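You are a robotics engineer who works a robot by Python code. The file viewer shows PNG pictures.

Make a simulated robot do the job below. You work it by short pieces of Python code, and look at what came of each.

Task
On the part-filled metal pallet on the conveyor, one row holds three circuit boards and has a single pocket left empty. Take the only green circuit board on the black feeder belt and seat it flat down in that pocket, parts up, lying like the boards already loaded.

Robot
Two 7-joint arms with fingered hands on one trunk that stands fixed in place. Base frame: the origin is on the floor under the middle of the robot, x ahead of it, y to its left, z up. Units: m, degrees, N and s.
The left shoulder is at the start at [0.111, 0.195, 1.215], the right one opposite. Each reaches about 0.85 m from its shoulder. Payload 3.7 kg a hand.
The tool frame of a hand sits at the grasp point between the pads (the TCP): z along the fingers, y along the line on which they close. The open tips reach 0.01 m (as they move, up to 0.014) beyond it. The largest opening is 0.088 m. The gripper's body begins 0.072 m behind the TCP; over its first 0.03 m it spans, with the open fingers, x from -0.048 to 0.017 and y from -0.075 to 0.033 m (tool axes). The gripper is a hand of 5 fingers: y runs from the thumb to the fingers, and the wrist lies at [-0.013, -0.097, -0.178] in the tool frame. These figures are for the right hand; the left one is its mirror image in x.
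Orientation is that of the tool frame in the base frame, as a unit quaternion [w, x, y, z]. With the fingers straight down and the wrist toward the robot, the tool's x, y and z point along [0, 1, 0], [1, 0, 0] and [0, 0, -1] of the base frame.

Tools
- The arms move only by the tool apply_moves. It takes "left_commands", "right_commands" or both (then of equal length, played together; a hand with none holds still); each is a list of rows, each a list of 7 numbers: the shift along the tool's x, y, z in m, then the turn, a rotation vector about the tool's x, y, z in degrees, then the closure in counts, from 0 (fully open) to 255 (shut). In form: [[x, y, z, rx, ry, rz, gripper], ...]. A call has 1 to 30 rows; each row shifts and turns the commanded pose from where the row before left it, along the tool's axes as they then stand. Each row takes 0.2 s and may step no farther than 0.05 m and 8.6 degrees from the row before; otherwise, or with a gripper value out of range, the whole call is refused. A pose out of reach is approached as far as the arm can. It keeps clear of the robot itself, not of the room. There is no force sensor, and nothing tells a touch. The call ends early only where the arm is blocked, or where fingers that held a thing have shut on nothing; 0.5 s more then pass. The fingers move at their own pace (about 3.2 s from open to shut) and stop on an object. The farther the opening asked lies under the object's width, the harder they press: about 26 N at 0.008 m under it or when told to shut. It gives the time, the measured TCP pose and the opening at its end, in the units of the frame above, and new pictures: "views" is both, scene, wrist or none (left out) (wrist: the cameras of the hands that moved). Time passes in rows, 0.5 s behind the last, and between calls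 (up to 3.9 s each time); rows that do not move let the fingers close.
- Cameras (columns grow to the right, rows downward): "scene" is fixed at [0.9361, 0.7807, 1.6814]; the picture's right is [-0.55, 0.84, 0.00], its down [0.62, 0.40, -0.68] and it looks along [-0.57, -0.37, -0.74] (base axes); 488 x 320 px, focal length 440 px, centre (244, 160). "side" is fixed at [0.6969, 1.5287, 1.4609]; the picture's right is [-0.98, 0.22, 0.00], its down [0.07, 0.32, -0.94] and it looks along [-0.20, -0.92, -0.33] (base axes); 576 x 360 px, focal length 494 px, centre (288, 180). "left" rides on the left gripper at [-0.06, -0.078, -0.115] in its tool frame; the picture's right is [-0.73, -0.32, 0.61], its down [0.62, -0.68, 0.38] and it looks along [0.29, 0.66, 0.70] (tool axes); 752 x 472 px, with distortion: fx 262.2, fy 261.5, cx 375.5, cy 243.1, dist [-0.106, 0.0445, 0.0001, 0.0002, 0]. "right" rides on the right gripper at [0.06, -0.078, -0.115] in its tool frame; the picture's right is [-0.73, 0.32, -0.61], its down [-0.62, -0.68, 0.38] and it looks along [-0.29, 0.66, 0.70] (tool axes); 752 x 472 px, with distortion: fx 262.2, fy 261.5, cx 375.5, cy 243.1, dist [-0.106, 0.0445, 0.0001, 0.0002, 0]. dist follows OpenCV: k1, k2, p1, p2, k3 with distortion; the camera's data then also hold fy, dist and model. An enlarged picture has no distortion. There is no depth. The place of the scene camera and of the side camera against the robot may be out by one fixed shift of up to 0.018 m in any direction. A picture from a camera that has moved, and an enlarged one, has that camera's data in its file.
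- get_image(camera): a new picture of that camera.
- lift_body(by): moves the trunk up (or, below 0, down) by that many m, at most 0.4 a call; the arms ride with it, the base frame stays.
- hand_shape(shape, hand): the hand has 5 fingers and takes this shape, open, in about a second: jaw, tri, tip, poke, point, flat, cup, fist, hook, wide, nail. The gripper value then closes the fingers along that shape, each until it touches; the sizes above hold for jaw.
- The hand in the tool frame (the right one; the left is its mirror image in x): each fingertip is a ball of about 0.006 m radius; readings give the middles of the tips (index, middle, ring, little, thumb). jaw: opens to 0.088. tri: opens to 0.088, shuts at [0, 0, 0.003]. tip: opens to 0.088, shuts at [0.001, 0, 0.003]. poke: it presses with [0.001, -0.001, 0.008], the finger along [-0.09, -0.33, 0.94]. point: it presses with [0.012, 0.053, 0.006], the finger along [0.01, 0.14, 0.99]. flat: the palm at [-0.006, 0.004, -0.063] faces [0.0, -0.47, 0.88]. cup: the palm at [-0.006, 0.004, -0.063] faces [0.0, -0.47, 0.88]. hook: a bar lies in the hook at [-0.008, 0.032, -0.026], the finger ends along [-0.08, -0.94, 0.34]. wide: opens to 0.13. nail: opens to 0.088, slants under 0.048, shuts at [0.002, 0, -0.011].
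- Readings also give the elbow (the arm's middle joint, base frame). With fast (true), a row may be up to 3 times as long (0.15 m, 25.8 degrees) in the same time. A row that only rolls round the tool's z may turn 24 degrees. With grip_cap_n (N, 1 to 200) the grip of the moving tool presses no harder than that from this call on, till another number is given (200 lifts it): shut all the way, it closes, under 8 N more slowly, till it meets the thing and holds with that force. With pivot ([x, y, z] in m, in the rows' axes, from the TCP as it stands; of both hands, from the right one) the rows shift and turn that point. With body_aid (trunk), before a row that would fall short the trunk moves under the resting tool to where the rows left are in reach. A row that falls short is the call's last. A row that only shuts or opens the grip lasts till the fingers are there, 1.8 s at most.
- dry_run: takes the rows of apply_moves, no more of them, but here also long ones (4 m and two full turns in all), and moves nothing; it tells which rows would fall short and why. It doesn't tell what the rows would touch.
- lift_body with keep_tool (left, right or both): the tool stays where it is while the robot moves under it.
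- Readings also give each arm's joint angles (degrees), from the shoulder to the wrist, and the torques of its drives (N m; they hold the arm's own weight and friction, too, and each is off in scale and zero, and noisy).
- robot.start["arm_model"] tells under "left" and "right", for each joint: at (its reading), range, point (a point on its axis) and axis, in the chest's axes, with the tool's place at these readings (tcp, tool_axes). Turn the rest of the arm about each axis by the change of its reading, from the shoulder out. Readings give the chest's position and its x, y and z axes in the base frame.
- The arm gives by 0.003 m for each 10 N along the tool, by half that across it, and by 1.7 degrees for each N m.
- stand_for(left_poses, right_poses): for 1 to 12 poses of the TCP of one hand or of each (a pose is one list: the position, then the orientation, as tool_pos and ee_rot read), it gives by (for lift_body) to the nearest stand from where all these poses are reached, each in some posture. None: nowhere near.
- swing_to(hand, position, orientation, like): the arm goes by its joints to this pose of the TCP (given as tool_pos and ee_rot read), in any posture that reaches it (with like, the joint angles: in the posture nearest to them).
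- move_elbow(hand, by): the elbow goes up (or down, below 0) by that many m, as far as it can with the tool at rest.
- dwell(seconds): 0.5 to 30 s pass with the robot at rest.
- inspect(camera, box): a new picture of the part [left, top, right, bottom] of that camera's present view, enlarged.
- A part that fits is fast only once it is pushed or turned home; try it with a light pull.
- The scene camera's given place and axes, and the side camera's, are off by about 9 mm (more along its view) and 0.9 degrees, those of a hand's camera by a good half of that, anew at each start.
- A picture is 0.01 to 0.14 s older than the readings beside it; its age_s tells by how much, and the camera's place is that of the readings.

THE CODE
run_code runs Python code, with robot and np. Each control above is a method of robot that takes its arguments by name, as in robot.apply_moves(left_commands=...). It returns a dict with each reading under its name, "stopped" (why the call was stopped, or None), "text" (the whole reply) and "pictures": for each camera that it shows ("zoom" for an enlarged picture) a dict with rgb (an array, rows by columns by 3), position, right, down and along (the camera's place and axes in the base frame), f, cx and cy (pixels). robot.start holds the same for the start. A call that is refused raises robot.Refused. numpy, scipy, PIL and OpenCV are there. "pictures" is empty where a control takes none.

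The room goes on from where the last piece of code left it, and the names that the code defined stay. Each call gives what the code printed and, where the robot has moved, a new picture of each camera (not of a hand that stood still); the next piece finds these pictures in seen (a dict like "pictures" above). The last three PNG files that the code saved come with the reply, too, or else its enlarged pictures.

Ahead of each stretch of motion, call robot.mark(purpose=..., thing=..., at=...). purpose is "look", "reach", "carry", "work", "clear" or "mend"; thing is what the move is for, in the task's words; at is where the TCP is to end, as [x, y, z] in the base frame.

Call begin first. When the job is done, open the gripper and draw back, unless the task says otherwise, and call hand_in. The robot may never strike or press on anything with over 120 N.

Request:
begin()

```text
The code runs in /workdir/runs/start0.
clock: 0.0
left_tool_pos: [0.4052, 0.4686, 1.2677]
left_ee_rot: [0.0, 0.707, 0.707, 0.0]
left_width: 0.0876
left_shape: jaw
left_fingertips: [[-0.005, 0.0492, 0.0018], [0.0097, 0.0503, 0.0032], [0.0229, 0.0497, 0.0], [0.0353, 0.0474, -0.0164], [-0.0003, -0.0498, 0.0016]]
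left_joint angles: [19.1, 82.3, 46.9, 109.9, 89.4, -108.2, 15.0]
left_joint torques: [4.53, 14.91, 4.71, -0.25, -0.08, 0.73, 0.2]
left_elbow: [0.1335, 0.5311, 1.1949]
right_tool_pos: [0.5021, 0.0607, 1.2017]
right_ee_rot: [0.0, 0.706, 0.708, -0.001]
right_width: 0.0878
right_shape: jaw
right_fingertips: [[0.0055, 0.0487, 0.0017], [-0.0092, 0.0497, 0.0028], [-0.0225, 0.0494, -0.0001], [-0.0361, 0.0475, -0.0163], [-0.0003, -0.0503, 0.0013]]
right_joint angles: [121.6, 16.0, -80.5, 110.5, -104.0, 99.9, -88.1]
right_joint torques: [15.98, 1.06, 6.47, -2.9, -0.51, -0.01, -0.05]
right_elbow: [0.4191, -0.257, 1.3298]
trunk travel left (down, up): [-0.235, 0.181]
chest position: [0.0911, 0.0003, 1.2195]
chest axes: [[0.9789, 0.0004, -0.2041], [-0.0004, 1.0, 0.0], [0.2041, 0.0001, 0.9789]]
at 0 s; pictures: scene, right, left, side
```

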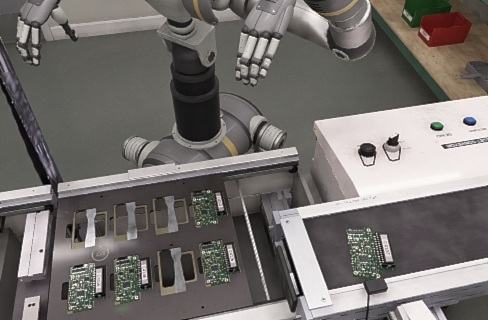

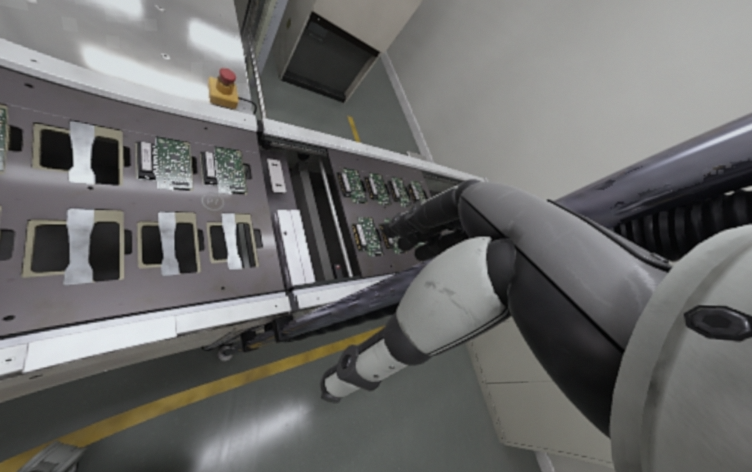

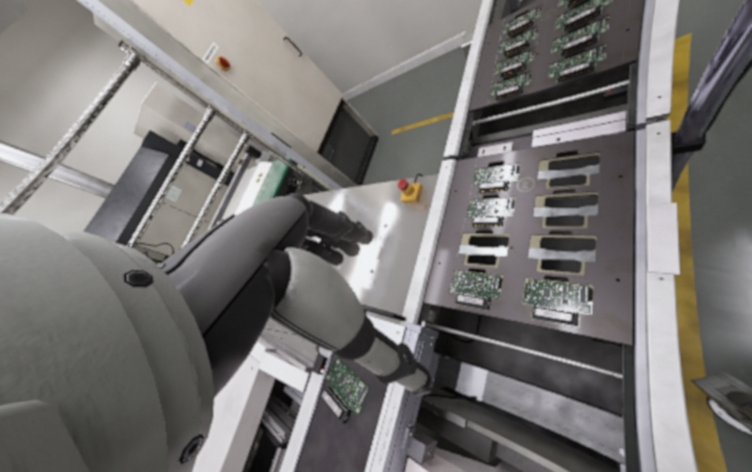

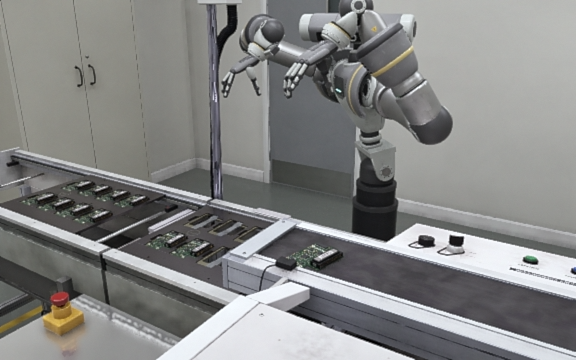

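```python
from PIL import Image
import json
S=robot.start
print(S.keys())
for k,p in S['pictures'].items():
    print(k,{a:(b if a!='rgb' else b.shape) for a,b in p.items()})
print(S['arm_model'])
Z={}
def insp(name,cam,box):
    r=robot.inspect(camera=cam,box=box)
    p=r['pictures']['zoom']; Z[name]=p
    Image.fromarray(p['rgb']).save(name+'.png')
    print(name,{a:(b if a!='rgb' else b.shape) for a,b in p.items()})
    return p
insp('s_board','scene',[325,215,415,300])
insp('s_pocket','scene',[135,228,245,305])
insp('side_board','side',[270,225,360,290])
```

```text
dict_keys(['stopped', 'text', 'clock', 'left_tool_pos', 'left_ee_rot', 'left_width', 'left_shape', 'left_fingertips', 'left_joint angles', 'left_joint torques', 'left_elbow', 'right_tool_pos', 'right_ee_rot', 'right_width', 'right_shape', 'right_fingertips', 'right_joint angles', 'right_joint torques', 'right_elbow', 'trunk travel left (down, up)', 'chest position', 'chest axes', 'pictures', 'arm_model'])
scene {'position': array([0.9361, 0.7807, 1.6814]), 'right': array([-0.5489,  0.8359,  0.    ]), 'down': array([ 0.6158,  0.4043, -0.6763]), 'along': array([-0.5653, -0.3712, -0.7367]), 'f': 439.6, 'cx': 244.0, 'cy': 160.0, 'age_s': 0.043, 'rgb': (320, 488, 3)}
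right {'position': array([0.4234, 0.1193, 1.3165]), 'right': array([ 0.3221, -0.7269,  0.6066]), 'down': array([-0.6806, -0.6231, -0.3852]), 'along': array([ 0.6579, -0.2888, -0.6955]), 'f': 262.2, 'cx': 375.5, 'cy': 243.1, 'fy': 261.5, 'dist': array([-1.06e-01,  4.45e-02,  1.00e-04,  2.00e-04,  0.00e+00]), 'model': 'radial', 'age_s': 0.027, 'rgb': (472, 752, 3)}
left {'position': array([0.3267, 0.4086, 1.3814]), 'right': array([-0.3218, -0.7265, -0.6071]), 'down': array([-0.682 ,  0.6227, -0.3836]), 'along': array([ 0.6567,  0.2905, -0.6959]), 'f': 262.2, 'cx': 375.5, 'cy': 243.1, 'fy': 261.5, 'dist': array([-1.06e-01,  4.45e-02,  1.00e-04,  2.00e-04,  0.00e+00]), 'model': 'radial', 'age_s': 0.041, 'rgb': (472, 752, 3)}
side {'position': array([0.6969, 1.5287, 1.4609]), 'right': array([-0.9762,  0.2169,  0.    ]), 'down': array([ 0.0718,  0.3229, -0.9437]), 'along': array([-0.2047, -0.9212, -0.3308]), 'f': 494.5, 'cx': 288.0, 'cy': 180.0, 'age_s': 0.024, 'rgb': (360, 576, 3)}
{'left': {'at': [19.05, 82.32, 46.89, 109.92, 89.37, -108.16, 14.99], 'range': [[-66.0, 170.0], [-23.0, 147.0], [-147.0, 147.0], [2.0, 144.0], [-164.0, 164.0], [-115.0, 115.0], [-172.0, 172.0]], 'point': [[0.02, 0.125, 0.0], [0.02, 0.195, 0.0], [0.0244, 0.2939, -0.0126], [0.0468, 0.5277, -0.0148], [0.0886, 0.5325, 0.0789], [0.166, 0.4811, 0.266], [0.2074, 0.4811, 0.2298]], 'axis': [[0.0, -1.0, 0.0], [0.9452, 0.0, 0.3264], [-0.0436, -0.991, 0.1263], [0.9111, -0.0913, -0.4019], [-0.3704, 0.2459, -0.8957], [-0.1706, -0.9659, -0.1947], [-0.7522, 0.0, 0.659]], 'slides': [False, False, False, False, False, False, False], 'tcp': [0.2972, 0.4685, 0.1117], 'tool_axes': [[0.0001, 1.0, 0.0001], [0.9789, -0.0001, 0.2041], [0.2041, 0.0001, -0.9789]]}, 'right': {'at': [121.58, 15.95, -80.48, 110.45, -104.04, 99.91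, -88.12], 'range': [[-66.0, 170.0], [-23.0, 147.0], [-147.0, 147.0], [2.0, 144.0], [-164.0, 164.0], [-115.0, 115.0], [-172.0, 172.0]], 'point': [[0.02, -0.125, 0.0], [0.02, -0.195, 0.0], [0.1018, -0.2224, 0.0503], [0.2969, -0.258, 0.176], [0.3066, -0.159, 0.2019], [0.2751, 0.0466, 0.2205], [0.3164, 0.0466, 0.1843]], 'axis': [[0.0, -1.0, 0.0], [0.5237, 0.0, -0.8519], [0.8191, -0.2748, 0.5035], [-0.5552, -0.159, 0.8164], [-0.151, 0.9845, 0.0891], [-0.6588, -0.033, -0.7516], [0.752, 0.0001, -0.6591]], 'slides': [False, False, False, False, False, False, False], 'tcp': [0.4062, 0.0593, 0.0662], 'tool_axes': [[-0.0002, 1.0, -0.0001], [0.979, 0.0002, 0.2039], [0.2039, 0.0, -0.979]]}}
s_board {'position': array([0.9361, 0.7807, 1.6814]), 'right': array([-0.5489,  0.8359,  0.    ]), 'down': array([ 0.6158,  0.4043, -0.6763]), 'along': array([-0.5653, -0.3712, -0.7367]), 'f': 1655.0, 'cx': -230.4, 'cy': -207.1, 'age_s': 0.043, 'rgb': (320, 488, 3)}
s_pocket {'position': array([0.9361, 0.7807, 1.6814]), 'right': array([-0.5489,  0.8359,  0.    ]), 'down': array([ 0.6158,  0.4043, -0.6763]), 'along': array([-0.5653, -0.3712, -0.7367]), 'f': 1826.9, 'cx': 468.4, 'cy': -282.6, 'age_s': 0.043, 'rgb': (320, 488, 3)}
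side_board {'position': array([0.6969, 1.5287, 1.4609]), 'right': array([-0.9762,  0.2169,  0.    ]), 'down': array([ 0.0718,  0.3229, -0.9437]), 'along': array([-0.2047, -0.9212, -0.3308]), 'f': 2739.0, 'cx': 138.5, 'cy': -249.2, 'age_s': 0.024, 'rgb': (360, 576, 3)}
at 0 s; pictures: s_board.png, s_pocket.png, side_board.png
```

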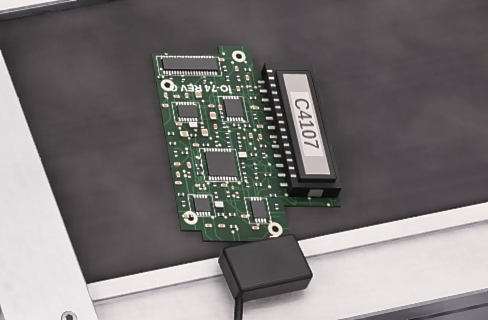

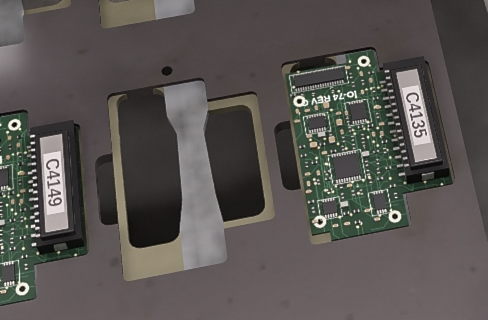

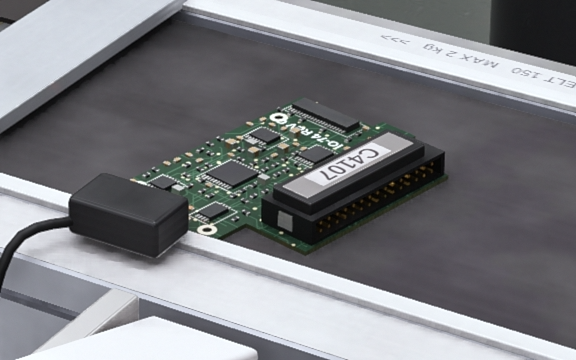

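```python
insp('side_pocket','side',[140,205,275,290])
insp('l_pocket','left',[435,215,535,330])
insp('l_board','left',[300,340,400,440])
```

```text
side_pocket {'position': array([0.6969, 1.5287, 1.4609]), 'right': array([-0.9762,  0.2169,  0.    ]), 'down': array([ 0.0718,  0.3229, -0.9437]), 'along': array([-0.2047, -0.9212, -0.3308]), 'f': 2094.5, 'cx': 628.9, 'cy': -105.9, 'age_s': 0.024, 'rgb': (360, 576, 3)}
l_pocket {'position': array([0.3267, 0.4086, 1.3814]), 'right': array([-0.3218, -0.7265, -0.6071]), 'down': array([-0.682 ,  0.6227, -0.3836]), 'along': array([ 0.6567,  0.2905, -0.6959]), 'f': 1027.1, 'cx': -68.0, 'cy': 114.5, 'age_s': 0.041, 'rgb': (472, 752, 3)}
l_board {'position': array([0.3267, 0.4086, 1.3814]), 'right': array([-0.3218, -0.7265, -0.6071]), 'down': array([-0.682 ,  0.6227, -0.3836]), 'along': array([ 0.6567,  0.2905, -0.6959]), 'f': 1123.9, 'cx': 491.8, 'cy': -422.7, 'age_s': 0.041, 'rgb': (472, 752, 3)}
at 0 s; pictures: side_pocket.png, l_pocket.png, l_board.png
```

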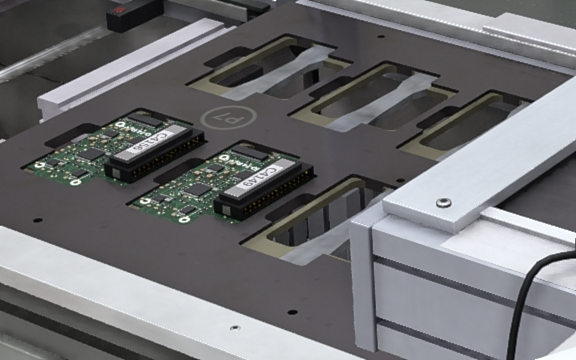

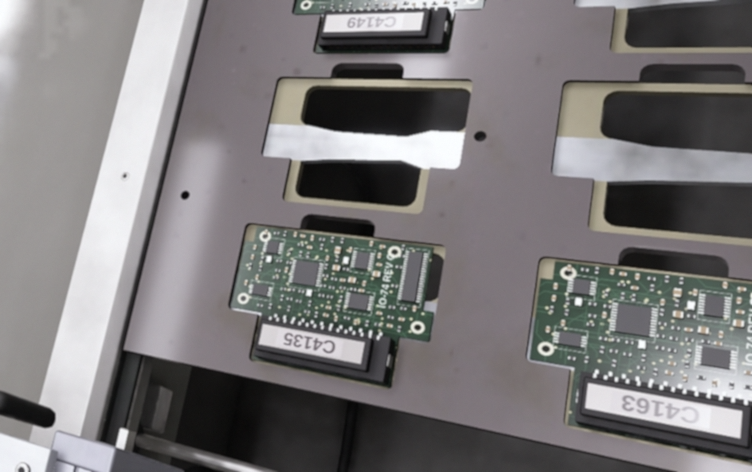

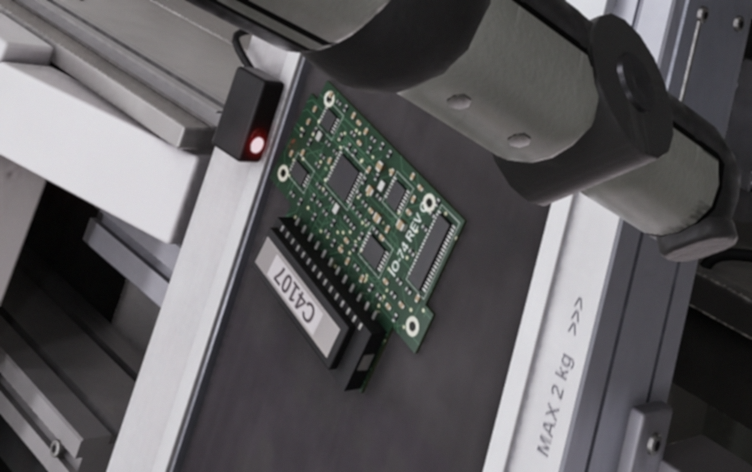

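```python
insp('r_pocket','right',[0,100,200,210])
insp('s_pallet','scene',[40,170,260,320])
insp('s_belt','scene',[250,170,488,320])
```

```text
r_pocket {'position': array([0.4234, 0.1193, 1.3165]), 'right': array([ 0.3221, -0.7269,  0.6066]), 'down': array([-0.6806, -0.6231, -0.3852]), 'along': array([ 0.6579, -0.2888, -0.6955]), 'f': 982.5, 'cx': 1438.8, 'cy': 584.8, 'age_s': 0.027, 'rgb': (472, 752, 3)}
s_pallet {'position': array([0.9361, 0.7807, 1.6814]), 'right': array([-0.5489,  0.8359,  0.    ]), 'down': array([ 0.6158,  0.4043, -0.6763]), 'along': array([-0.5653, -0.3712, -0.7367]), 'f': 937.8, 'cx': 444.5, 'cy': -21.3, 'age_s': 0.043, 'rgb': (320, 488, 3)}
s_belt {'position': array([0.9361, 0.7807, 1.6814]), 'right': array([-0.5489,  0.8359,  0.    ]), 'down': array([ 0.6158,  0.4043, -0.6763]), 'along': array([-0.5653, -0.3712, -0.7367]), 'f': 901.4, 'cx': -12.3, 'cy': -8.1, 'age_s': 0.043, 'rgb': (320, 488, 3)}
at 0 s; pictures: r_pocket.png, s_pallet.png, s_belt.png
```

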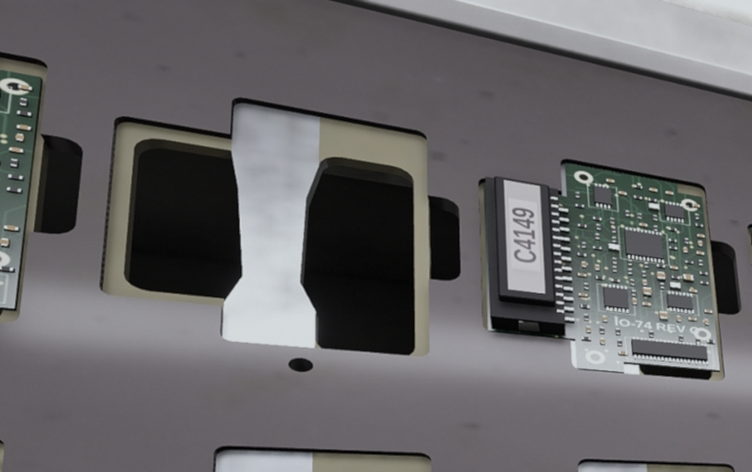

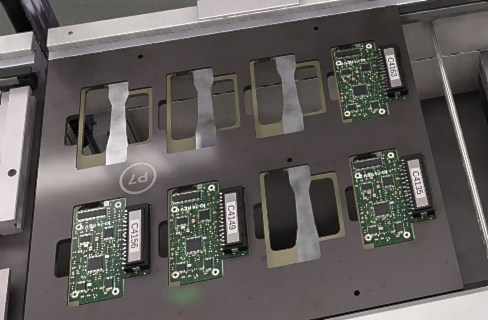

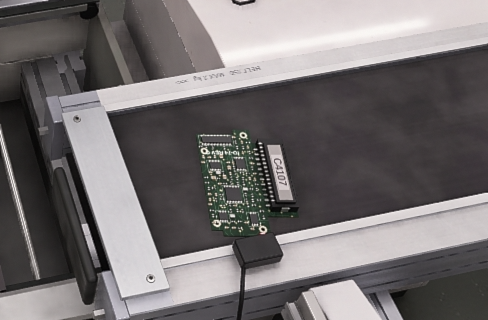

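```python
import cv2
from scipy.spatial.transform import Rotation as Rot
from scipy.optimize import least_squares
def ray(p,u,v):
    if 'dist' in p and p['dist'] is not None:
        K=np.array([[p['f'],0,p['cx']],[0,p.get('fy',p['f']),p['cy']],[0,0,1]])
        x,y=cv2.undistortPoints(np.array([[[u,v]]],float),K,np.array(p['dist']))[0,0]
    else:
        x=(u-p['cx'])/p['f'];y=(v-p['cy'])/p['f']
    d=x*p['right']+y*p['down']+p['along']
    return np.array(p['position']),d/np.linalg.norm(d)
def tri(obs):
    A=np.zeros((3,3));b=np.zeros(3);rs=[]
    for n,u,v in obs:
        o,d=ray(Z[n],u,v);M=np.eye(3)-np.outer(d,d);A+=M;b+=M@o;rs.append((o,M))
    X=np.linalg.solve(A,b)
    return X.round(4),[round(float(np.linalg.norm(M@(X-o))),4) for o,M in rs]
def onz(p,u,v,z):
    o,d=ray(p,u,v);return o+d*(z-o[2])/d[2]
def proj(p,X):
    X=np.atleast_2d(X)-p['position']
    c=np.stack([X@p['right'],X@p['down'],X@p['along']],1)
    x=c[:,0]/c[:,2];y=c[:,1]/c[:,2]
    if 'dist' in p and p['dist'] is not None:
        k1,k2,p1,p2,k3=p['dist'];r2=x*x+y*y;k=1+k1*r2+k2*r2**2
        x,y=x*k+2*p1*x*y+p2*(r2+2*x*x),y*k+p1*(r2+2*y*y)+2*p2*x*y
    return np.stack([x*p['f']+p['cx'],y*p.get('fy',p['f'])+p['cy']],1)
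OBS={
'bA':[('s_board',167,85),('side_board',279,118),('l_board',429,202)],
'bB':[('s_board',238,56),('l_board',412,327)],
'bC':[('s_board',190,217),('l_board',329,99)],
'bD':[('s_board',275,229),('side_board',207,230),('l_board',283,173)],
'35A':[('s_pocket',299,101),('l_pocket',394,252)],
'35B':[('s_pocket',364,62),('l_pocket',418,327)],
'35C':[('s_pocket',319,221),('l_pocket',265,236),('r_pocket',14,86)],
'35D':[('s_pocket',395,217),('l_pocket',243,298)],
'49D':[('s_pocket',22,289),('l_pocket',306,5),('r_pocket',583,177),('side_pocket',184,219)],
'h1':[('s_pocket',167,71),('l_pocket',480,136),('r_pocket',301,365),('side_pocket',400,181)],
'h2':[('s_pallet',357,293),('l_pocket',185,195),('side_pocket',292,312)],
}
for k,o in OBS.items(): print(k,*tri(o))
```

```text
bA [0.4612 0.6976 1.0104] [0.0122, 0.0106, 0.0087]
bB [0.4249 0.7265 0.9943] [0.0048, 0.0048]
bC [0.5194 0.742  0.9938] [0.0043, 0.0043]
bD [0.5046 0.7687 1.0099] [0.0119, 0.0108, 0.0093]
35A [0.5587 0.4303 0.8246] [0.0046, 0.0046]
35B [0.5196 0.4446 0.8238] [0.0043, 0.0043]
35C [0.6082 0.4851 0.8378] [0.0084, 0.0075, 0.0075]
35D [0.5857 0.5114 0.8252] [0.0045, 0.0045]
49D [0.7141 0.3821 0.8496] [0.0128, 0.013, 0.0021, 0.0131]
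h1 [0.5814 0.3632 0.8516] [0.0138, 0.0111, 0.0034, 0.0124]
h2 [0.6585 0.5047 0.8505] [0.0123, 0.0123, 0.0123]
at 0 s; pictures: none, as the robot has not moved
```

```python
def insp(name,cam,box,show=True,sc=1):
    r=robot.inspect(camera=cam,box=box)
    p=r['pictures']['zoom']; p['cam']=cam; Z[name]=p
    if show:
        im=Image.fromarray(p['rgb'])
        if sc!=1: im=im.resize((int(im.width*sc),int(im.height*sc)),Image.BICUBIC)
        im.save(name+'.png')
    return p
for n in Z: Z[n]['cam']={'s':'scene','side':'side','l':'left','r':'right'}[n.split('_')[0]]
insp('s_b2','scene',[331,226,411,280],sc=2)
insp('side_b2','side',[285,236,350,276],sc=2)
insp('l_b2','left',[305,355,385,430],sc=1.5)
for n in ['s_b2','side_b2','l_b2']: print({a:b for a,b in Z[n].items() if a in('f','cx','cy')})
```

```text
{'f': 2605.0, 'cx': -508.6, 'cy': -391.1}
{'f': 4382.4, 'cx': 26.6, 'cy': -493.5}
{'f': 1491.7, 'cx': 558.8, 'cy': -650.3}
at 0 s; pictures: s_b2.png, side_b2.png, l_b2.png
```

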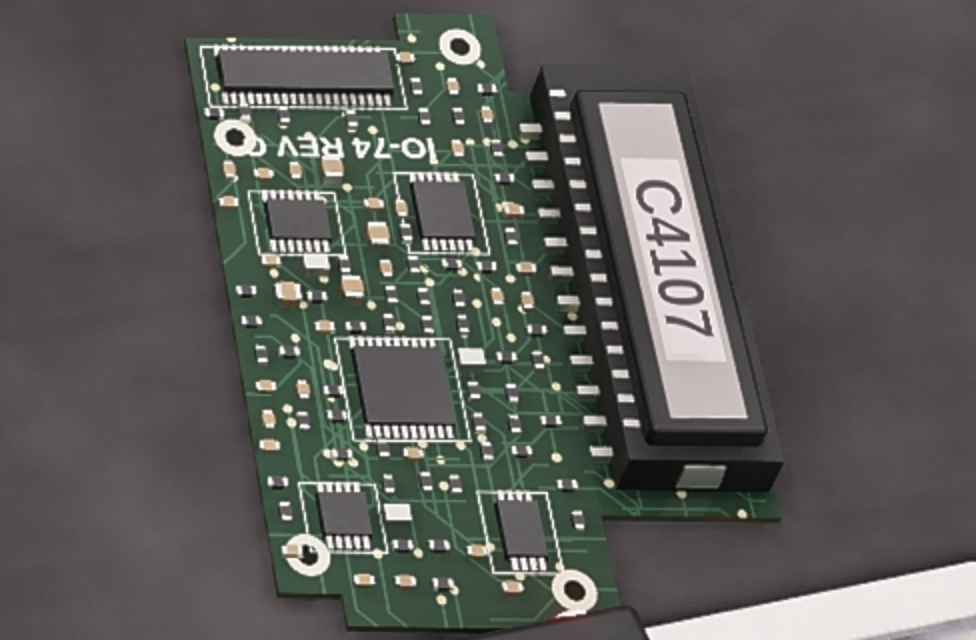

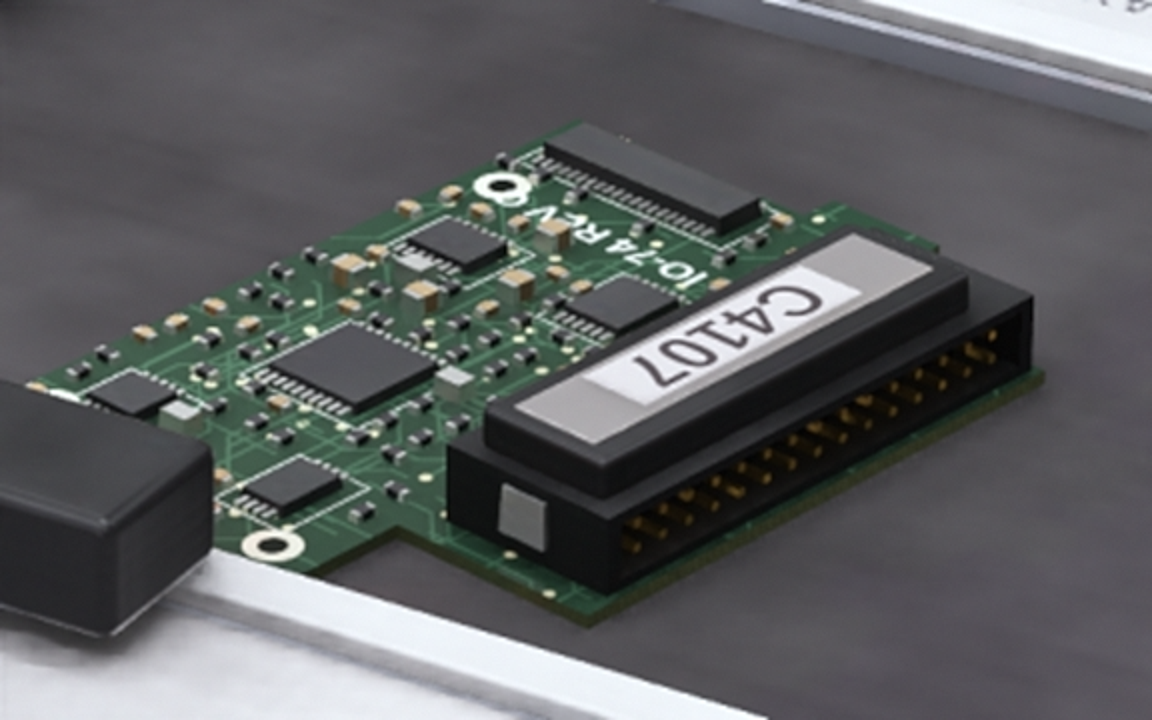

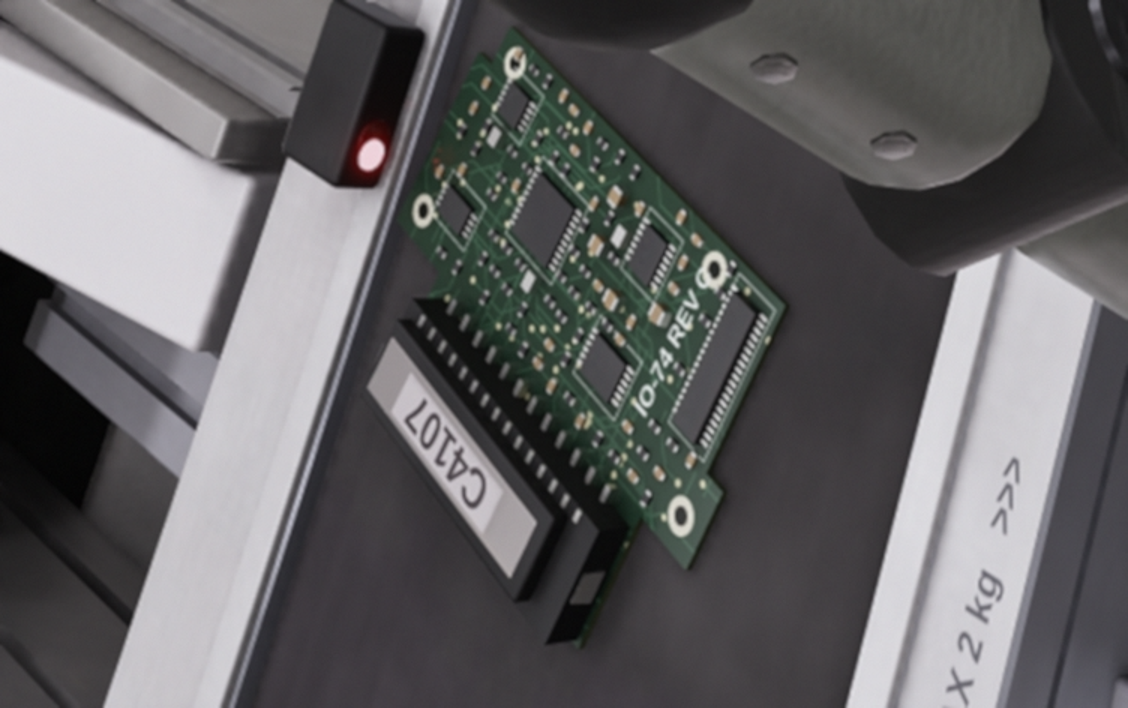

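```python
insp('s_35','scene',[175,236,255,290],sc=2)
insp('s_49','scene',[105,247,195,307],sc=2)
insp('s_63','scene',[170,183,250,237],sc=2)
```

```text
at 0 s; pictures: s_35.png, s_49.png, s_63.png
```

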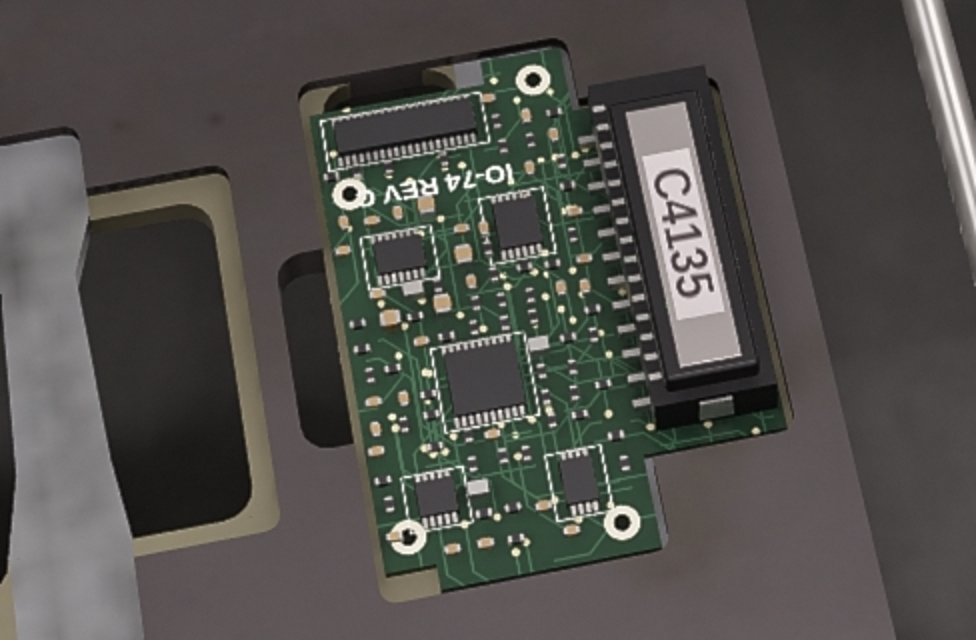

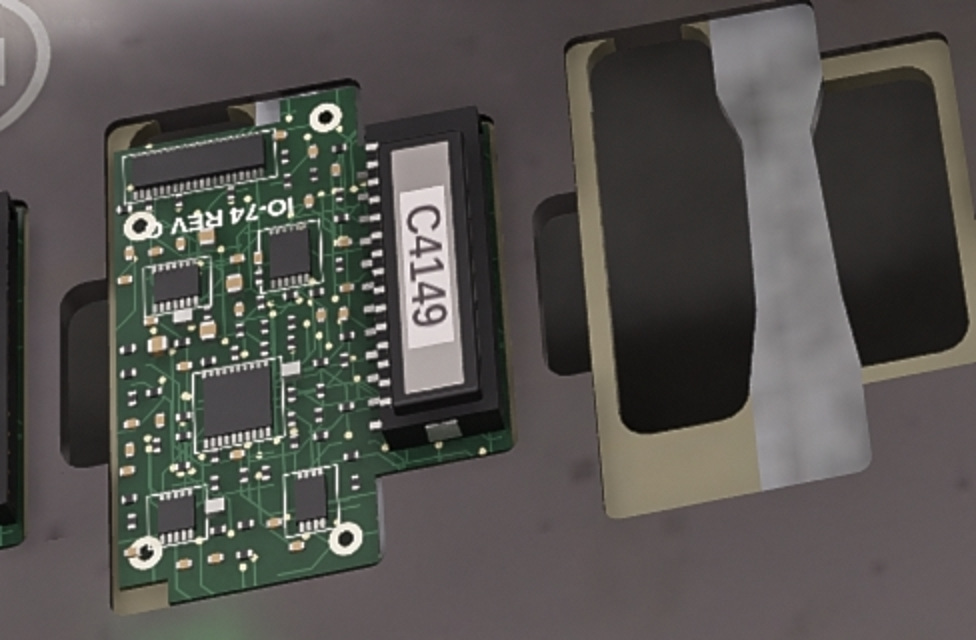

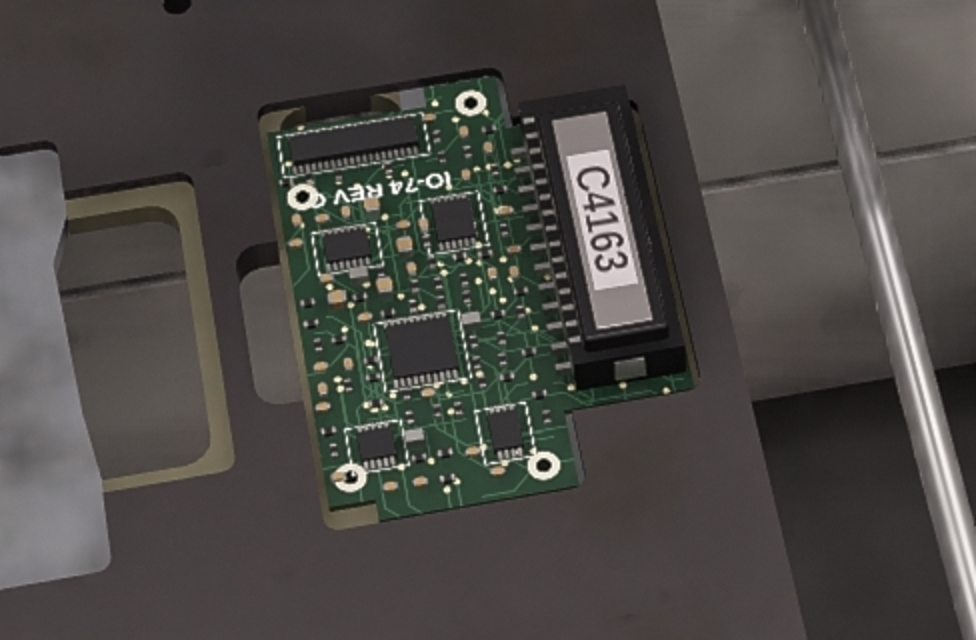

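```python
insp('l_35','left',[435,228,525,312],sc=1.5)
insp('l_49','left',[450,158,545,232],sc=1.5)
insp('l_63','left',[510,262,610,332],sc=1.5)
```

```text
at 0 s; pictures: l_35.png, l_49.png, l_63.png
```

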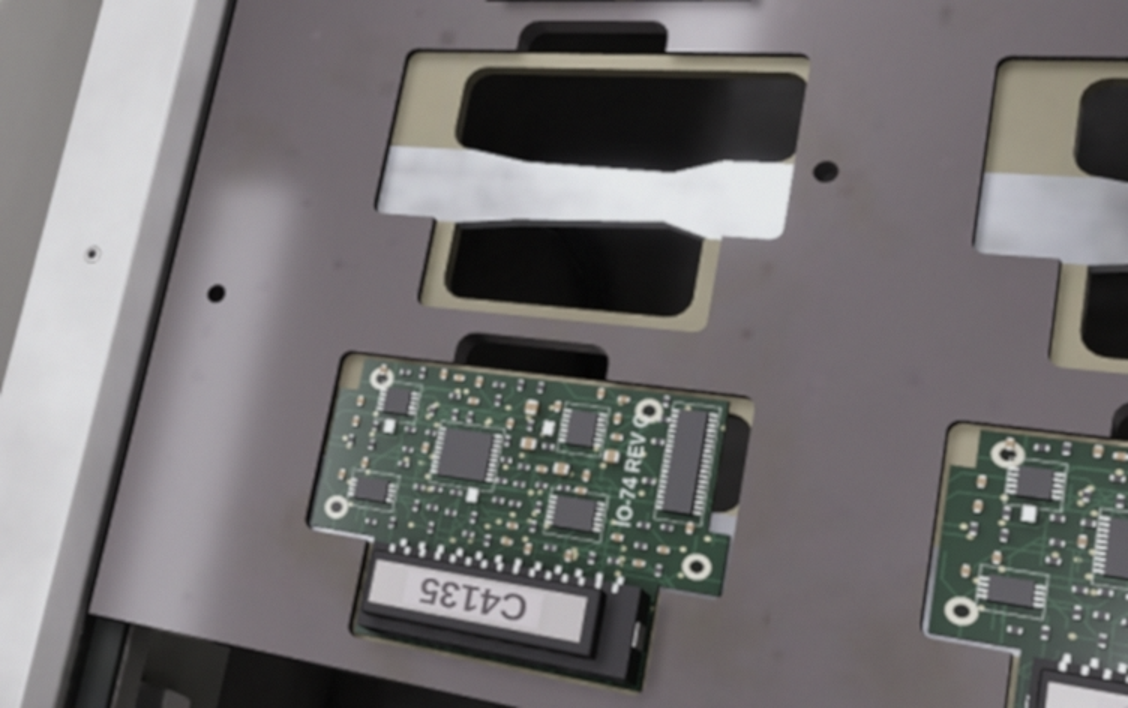

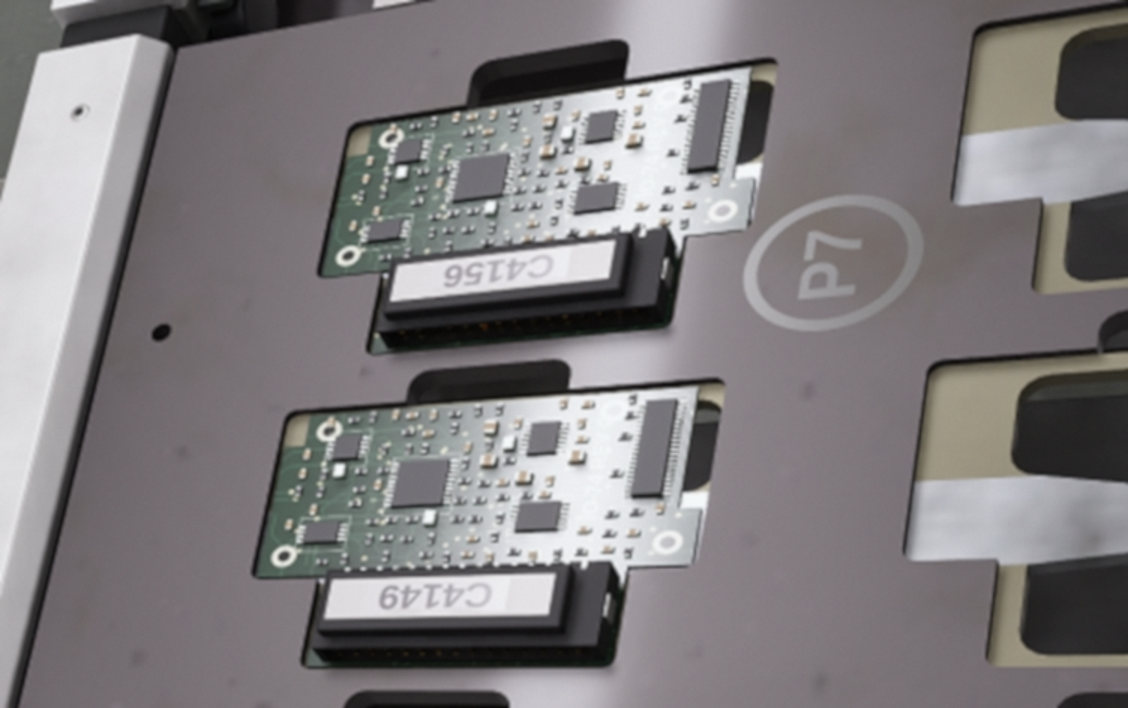

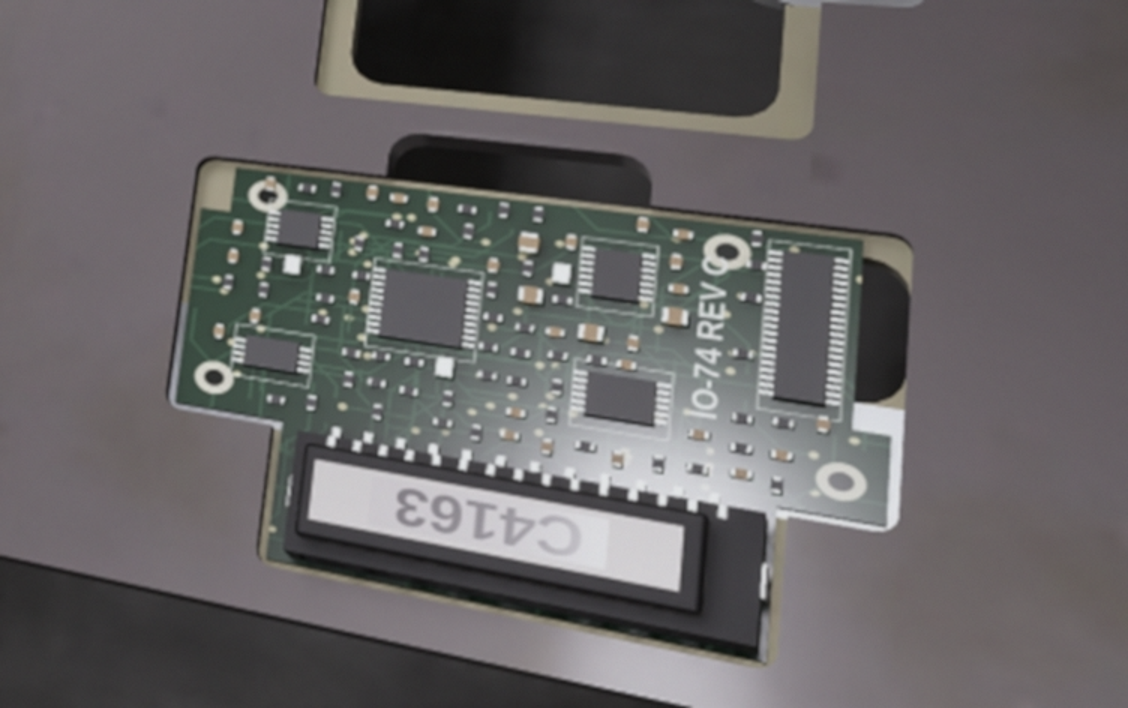

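```python
insp('r_49','right',[132,125,258,205],sc=1.5)
insp('side_49','side',[142,222,238,272],sc=2)
insp('s_56','scene',[55,255,145,318],sc=2)
```

```text
at 0 s; pictures: r_49.png, side_49.png, s_56.png
```

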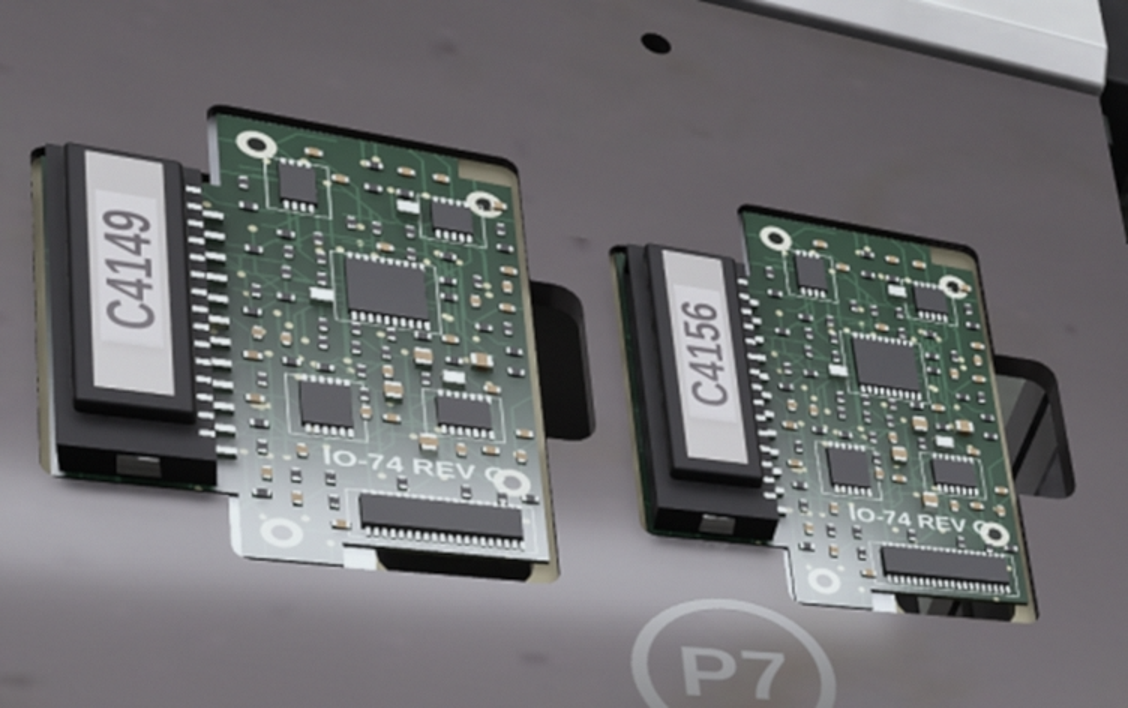

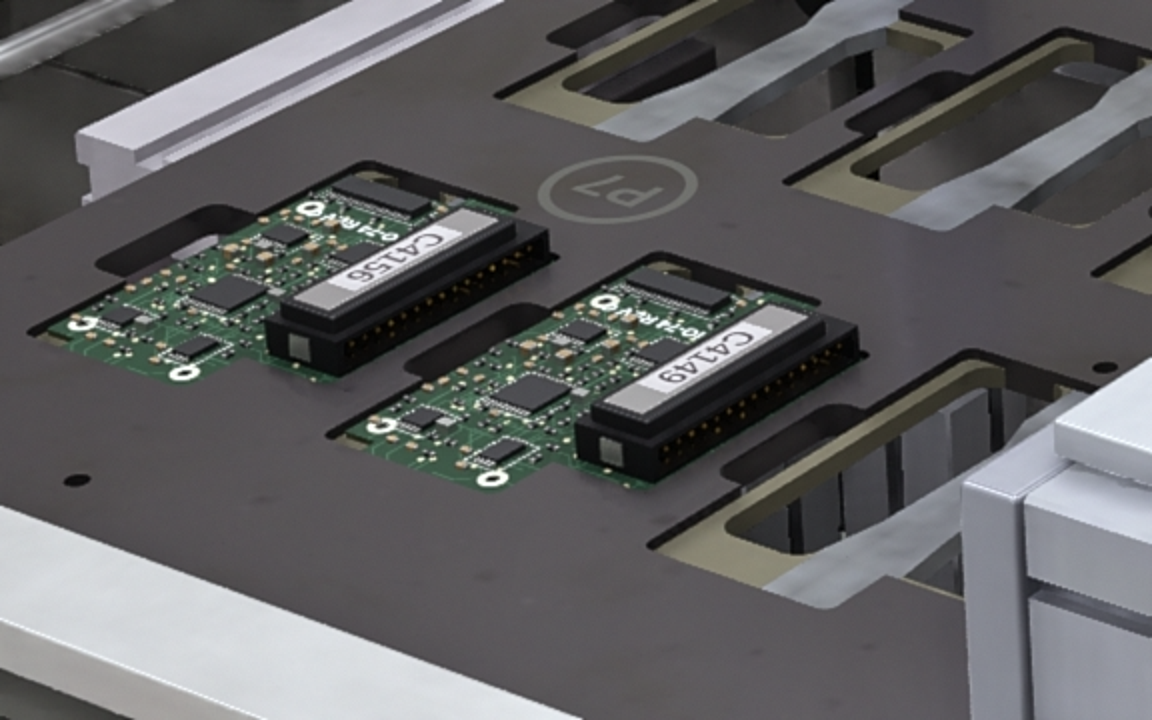

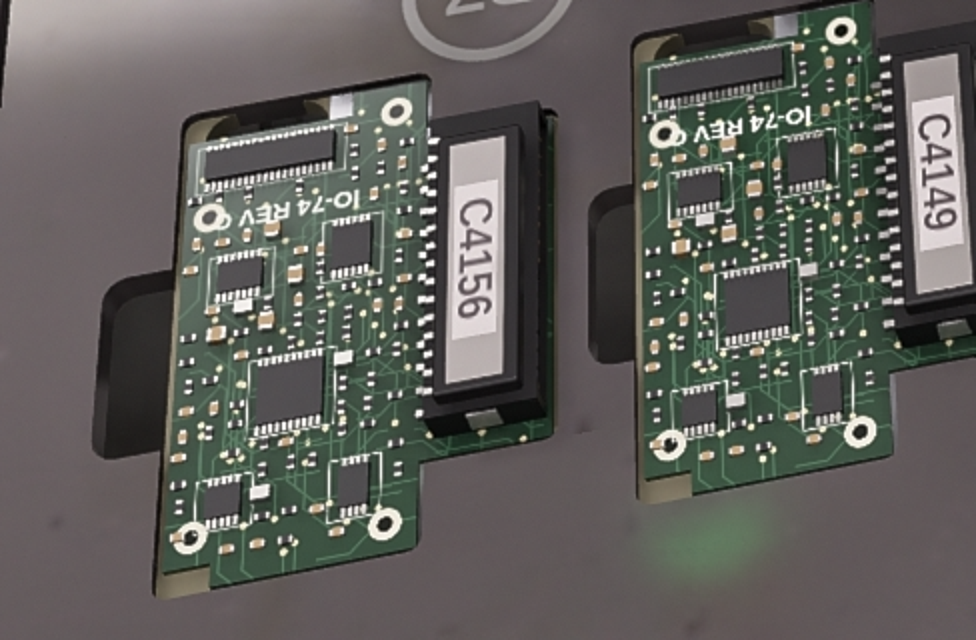

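```python
OB=[]
def add(img,sc,obj,**pts):
    for k,(u,v) in pts.items(): OB.append((img,obj,k,(u+.5)/sc,(v+.5)/sc))
add('s_b2',2,'b',A=(234,137),B=(460,46),C=(307,554),D=(574,591),L1=(599,103),L2=(672,103),L3=(748,418),L4=(670,417),P1=(185,38),P2=(394,39),P3=(394,14),P4=(492,14),P5=(509,91),P7=(781,518),P8=(603,517),P10=(347,627),P11=(343,595),P12=(277,595),K1=(541,66),K2=(690,67),K3=(783,460),K4=(626,459))
add('side_b2',2,'b',A=(502,186),D=(272,545),L1=(855,234),L2=(934,267),L3=(594,444),L4=(515,405),P1=(580,123),P3=(837,203),P4=(940,245),P6=(1045,372),P7=(591,617),P8=(396,526),K2=(1033,296),K3=(611,520),K4=(447,447))
add('l_b2',1.5,'b',A=(714,268),B=(681,516),C=(515,63),D=(423,211),L1=(537,522),L2=(510,578),L3=(367,387),L4=(394,337),P1=(788,305),P2=(709,473),P3=(724,492),P4=(690,568),P12=(514,27))
add('s_35',2,'35',A=(349,194),B=(533,80),C=(408,537),D=(622,523),L1=(626,111),L2=(686,101),L3=(742,356),L4=(680,367))
add('s_49',2,'49',A=(140,226),B=(325,117),C=(145,552),D=(345,539),L1=(390,150),L2=(448,141),L3=(464,384),L4=(405,394))
add('s_63',2,'63',A=(302,197),B=(470,103),C=(350,477),D=(543,465),L1=(553,120),L2=(606,112),L3=(652,320),L4=(597,328))
add('l_35',1.5,'35',A=(649,410),B=(696,567),C=(381,378),D=(336,507),L1=(587,597),L2=(580,643),L3=(368,601),L4=(377,559))
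add('l_35',1.5,'w',h1=(825,171),h2=(216,293))
add('l_49',1.5,'56',B=(721,210),C=(391,137),D=(348,256),L1=(616,239),L2=(610,277),L3=(389,302),L4=(396,265))
add('l_49',1.5,'49',B=(667,542),C=(329,430),D=(284,556),L1=(556,572),L2=(549,615),L3=(323,620),L4=(330,579))
add('l_49',1.5,'w',h3=(161,332))
add('l_63',1.5,'63',A=(727,251),B=(840,481),C=(267,195),D=(214,377),L1=(684,524),L2=(679,592),L3=(307,518),L4=(314,459))
add('r_49',1.5,'49',A=(512,482),B=(283,532),C=(484,204),D=(256,144),L1=(175,395),L2=(93,387),L3=(84,150),L4=(162,162))
add('r_49',1.5,'56',A=(994,533),B=(824,580),C=(953,287),D=(775,238),L1=(746,462),L2=(685,456),L3=(662,250),L4=(721,259))
add('r_49',1.5,'w',h3=(656,43))
add('r_pocket',1,'w',h1=(301,365)); add('r_pocket',1,'35',C=(14,86))
add('side_49',2,'56',A=(310,208),C=(82,324),D=(183,373),L1=(462,208),L2=(500,219),L3=(331,310),L4=(293,297))
add('side_49',2,'49',A=(603,302),C=(381,426),D=(492,479),L1=(771,306),L2=(812,317),L3=(645,416),L4=(604,402))
add('side_49',2,'w',h3=(77,480),h1=(1105,367)); add('side_pocket',1,'w',h2=(292,312))
add('s_56',2,'56',A=(208,218),B=(396,111),C=(190,538),D=(385,524),L1=(449,144),L2=(505,135),L3=(503,374),L4=(445,384))
add('s_pocket',1,'w',h1=(167,71)); add('s_pallet',1,'w',h2=(357,293))

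def Rz(a): return Rot.from_euler('z',a).as_matrix()
def camfix(p,P):
    c=p['cam'];e=P['cam_'+c]
    R=np.stack([p['right'],p['down'],p['along']],1)
    U,_,Vt=np.linalg.svd(R);R=U@Vt
    o=p['position']+R@e[:3]
    if c in('scene','side'): o=o+P['shift']
    R2=R@Rot.from_rotvec(e[3:]).as_matrix()
    q=dict(p);q.update(position=o,right=R2[:,0],down=R2[:,1],along=R2[:,2]);return q
def mpt(k,P):
    if k[0]=='L':
        a,b,h=P['L'];s={'1':(-1,-1),'2':(-1,1),'3':(1,1),'4':(1,-1)}[k[1]]
        return np.array([s[0]*a,s[1]*b,h])
    if k[0]=='K':
        u0,u1,v0,v1,h=P['K'];return np.array({'1':(u0,v0,h),'2':(u0,v1,h),'3':(u1,v1,h),'4':(u1,v0,h)}[k[1]])
    return np.r_[P['m'+k],0]
def bpose(o,P):
    q=P['p'+o];return np.array([q[0],q[1],P['zb'][0] if o=='b' else P['zp'][0]]),Rz(q[2])
def wpt(o,k,P,img=None):
    if o=='w': return P[k]
    t,R=bpose(o,P);return t+R@mpt(k,P)
P={'shift':np.zeros(3),'L':np.array([.025,.005,.012]),'K':np.array([-.033,.03,-.01,.01,.008]),'zb':np.array([1.0]),'zp':np.array([.84]),
 'pb':np.array([.47,.76,.6]),'p35':np.array([.55,.49,.8]),'p49':np.array([.67,.37,.8]),'p56':np.array([.73,.31,.8]),'p63':np.array([.45,.39,.8]),
 'h1':np.array([.58,.36,.85]),'h2':np.array([.66,.5,.85]),'h3':np.array([.78,.38,.85])}
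for c in('scene','side','left','right'):P['cam_'+c]=np.zeros(6)
for k in set(o[2] for o in OB if o[1]!='w' and o[2][0] not in 'LK'):P['m'+k]=np.array([0,-.03])
def priors(P):
    r=[P['shift']/.009]
    for c in('scene','side'): r+= [P['cam_'+c][:3]/np.array([.005,.005,.008]),P['cam_'+c][3:]/np.radians(.55)]
    for c in('left','right'): r+= [P['cam_'+c][:3]/np.array([.003,.003,.004]),P['cam_'+c][3:]/np.radians(.32)]
    return np.concatenate(r)
def resid(P,OB):
    C={n:camfix(Z[n],P) for n in set(o[0] for o in OB)}
    return np.array([proj(C[i],wpt(o,k,P,i))[0]-(u,v) for i,o,k,u,v in OB])
def solve(P,OB,keys=None,sig=.7):
    keys=keys or list(P);ix=np.cumsum([0]+[len(P[k]) for k in keys])
    def un(x):
        Q=dict(P);Q.update({k:x[ix[i]:ix[i+1]] for i,k in enumerate(keys)});return Q
    f=lambda x:np.r_[resid(un(x),OB).ravel()/sig,priors(un(x))]
    s=least_squares(f,np.concatenate([P[k] for k in keys]),x_scale='jac',max_nfev=30)
    cov=np.linalg.pinv(s.jac.T@s.jac);sd=np.sqrt(np.diag(cov))
    return un(s.x),{k:sd[ix[i]:ix[i+1]] for i,k in enumerate(keys)}
np.set_printoptions(precision=4,suppress=True,linewidth=150)
P,SD=solve(P,OB)
r=resid(P,OB);print('rms',np.sqrt((r**2).mean()))
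for o,e in zip(OB,r):
    if np.abs(e).max()>1.5:print(o,e)
for k in sorted(P):print(k,P[k],SD[k])
```

```text
rms 0.46892431053415723
('side_b2', 'b', 'P1', 290.25, 61.75) [-0.312  -1.6307]
('side_b2', 'b', 'K4', 223.75, 223.75) [ 0.0427 -1.5083]
('l_b2', 'b', 'P12', 343.0, 18.333333333333332) [-1.5133 -0.6855]
('side_49', '49', 'L2', 406.25, 158.75) [-1.6712  0.1208]
K [-0.0362  0.0301 -0.0112  0.0109  0.0087] [0.0003 0.0003 0.0001 0.0001 0.0001]
L [0.0264 0.0055 0.0138] [0.0002 0.     0.0001]
cam_left [-0.0015 -0.0022 -0.0068  0.0075 -0.0033 -0.0006] [0.0023 0.0023 0.0026 0.0021 0.0018 0.0022]
cam_right [-0.0029 -0.0004  0.0056 -0.0032 -0.0026 -0.008 ] [0.0023 0.0023 0.0028 0.0026 0.0021 0.0026]
cam_scene [ 0.0018 -0.0069 -0.0006  0.0071  0.0006  0.0038] [0.0039 0.0035 0.0049 0.001  0.0024 0.0023]
cam_side [-0.0024  0.0068  0.0012 -0.0019  0.0014  0.0029] [0.0038 0.0038 0.0062 0.0009 0.0029 0.0014]
h1 [0.5756 0.3611 0.8494] [0.0028 0.0023 0.0044]
h2 [0.6523 0.5043 0.8493] [0.0031 0.0027 0.0044]
h3 [0.7933 0.3633 0.8492] [0.0038 0.0025 0.0044]
mA [-0.0284 -0.057 ] [0.0002 0.0004]
mB [-0.0453 -0.02  ] [0.0003 0.0002]
mC [ 0.0414 -0.0569] [0.0003 0.0004]
mD [ 0.0464 -0.02  ] [0.0003 0.0002]
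mP1 [-0.0464 -0.0619] [0.0004 0.0005]
mP10 [ 0.0524 -0.0529] [0.0004 0.0004]
mP11 [ 0.0475 -0.0527] [0.0004 0.0004]
mP12 [ 0.0472 -0.062 ] [0.0004 0.0005]
mP2 [-0.0468 -0.0295] [0.0004 0.0003]
mP3 [-0.0514 -0.0289] [0.0004 0.0002]
mP4 [-0.0516 -0.0143] [0.0004 0.0002]
mP5 [-0.0374 -0.0139] [0.0004 0.0003]
mP6 [-0.0373  0.0119] [0.0004 0.0003]
mP7 [0.0342 0.0121] [0.0003 0.0002]
mP8 [ 0.0347 -0.0138] [0.0003 0.0002]
p35 [0.5313 0.4904 0.7865] [0.0027 0.0025 0.0035]
p49 [0.6609 0.3612 0.7869] [0.0031 0.0023 0.0033]
p56 [0.7256 0.2966 0.7862] [0.0034 0.0024 0.0034]
p63 [0.4274 0.3861 0.7856] [0.0025 0.0022 0.0034]
pb [0.4497 0.7628 0.5605] [0.0028 0.0038 0.0033]
shift [-0.0077  0.0001 -0.0055] [0.0051 0.0059 0.0043]
zb [1.0085] [0.0035]
zp [0.8478] [0.0044]
at 0 s; pictures: none, as the robot has not moved
```

```python
from PIL import ImageDraw
def q2R(q): return Rot.from_quat([q[1],q[2],q[3],q[0]]).as_matrix()
def R2q(R): q=Rot.from_matrix(R).as_quat();return [q[3],q[0],q[1],q[2]]
def tips(r,h): return np.array(r[h+'_tool_pos'])+np.array(r[h+'_fingertips'])@q2R(r[h+'_ee_rot']).T
def showtips(name,T,sc):
    c=camfix(Z[name],P);im=Image.fromarray(c['rgb']);im=im.resize((int(im.width*sc),int(im.height*sc)),Image.BICUBIC);d=ImageDraw.Draw(im)
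    for X in T:
        n=X-c['position'];n/=np.linalg.norm(n);a=np.cross(n,[0,0,1]);a/=np.linalg.norm(a);b=np.cross(n,a)
        pts=proj(c,[X+.006*(a*np.cos(t)+b*np.sin(t)) for t in np.linspace(0,2*np.pi,30)])*sc-.5
        d.line([tuple(x) for x in pts],fill=(255,0,0))
        print(name,proj(c,X)*sc-.5)
    im.save(name+'.png')
insp('side_lh','side',[270,40,350,105],False);showtips('side_lh',tips(S,'left'),2)
insp('side_rh','side',[205,45,285,105],False);showtips('side_rh',tips(S,'right'),2)
insp('s_lh','scene',[215,38,295,92],False);showtips('s_lh',tips(S,'left'),2)
```

```text
side_lh [[324.0987 591.5463]]
side_lh [[334.9415 611.0763]]
side_lh [[352.8447 605.7785]]
side_lh [[378.9157 530.2497]]
side_lh [[807.4902 575.2602]]
side_rh [[348.8096 601.4284]]
side_rh [[338.6404 596.1033]]
side_rh [[333.7091 575.5802]]
side_rh [[332.6584 501.8473]]
side_rh [[742.5833 579.4964]]
s_lh [[298.4975 455.0823]]
s_lh [[387.2712 504.7205]]
s_lh [[475.1043 515.9488]]
s_lh [[569.1987 434.2491]]
s_lh [[709.087  114.2223]]
at 0 s; pictures: side_lh.png, side_rh.png, s_lh.png
```

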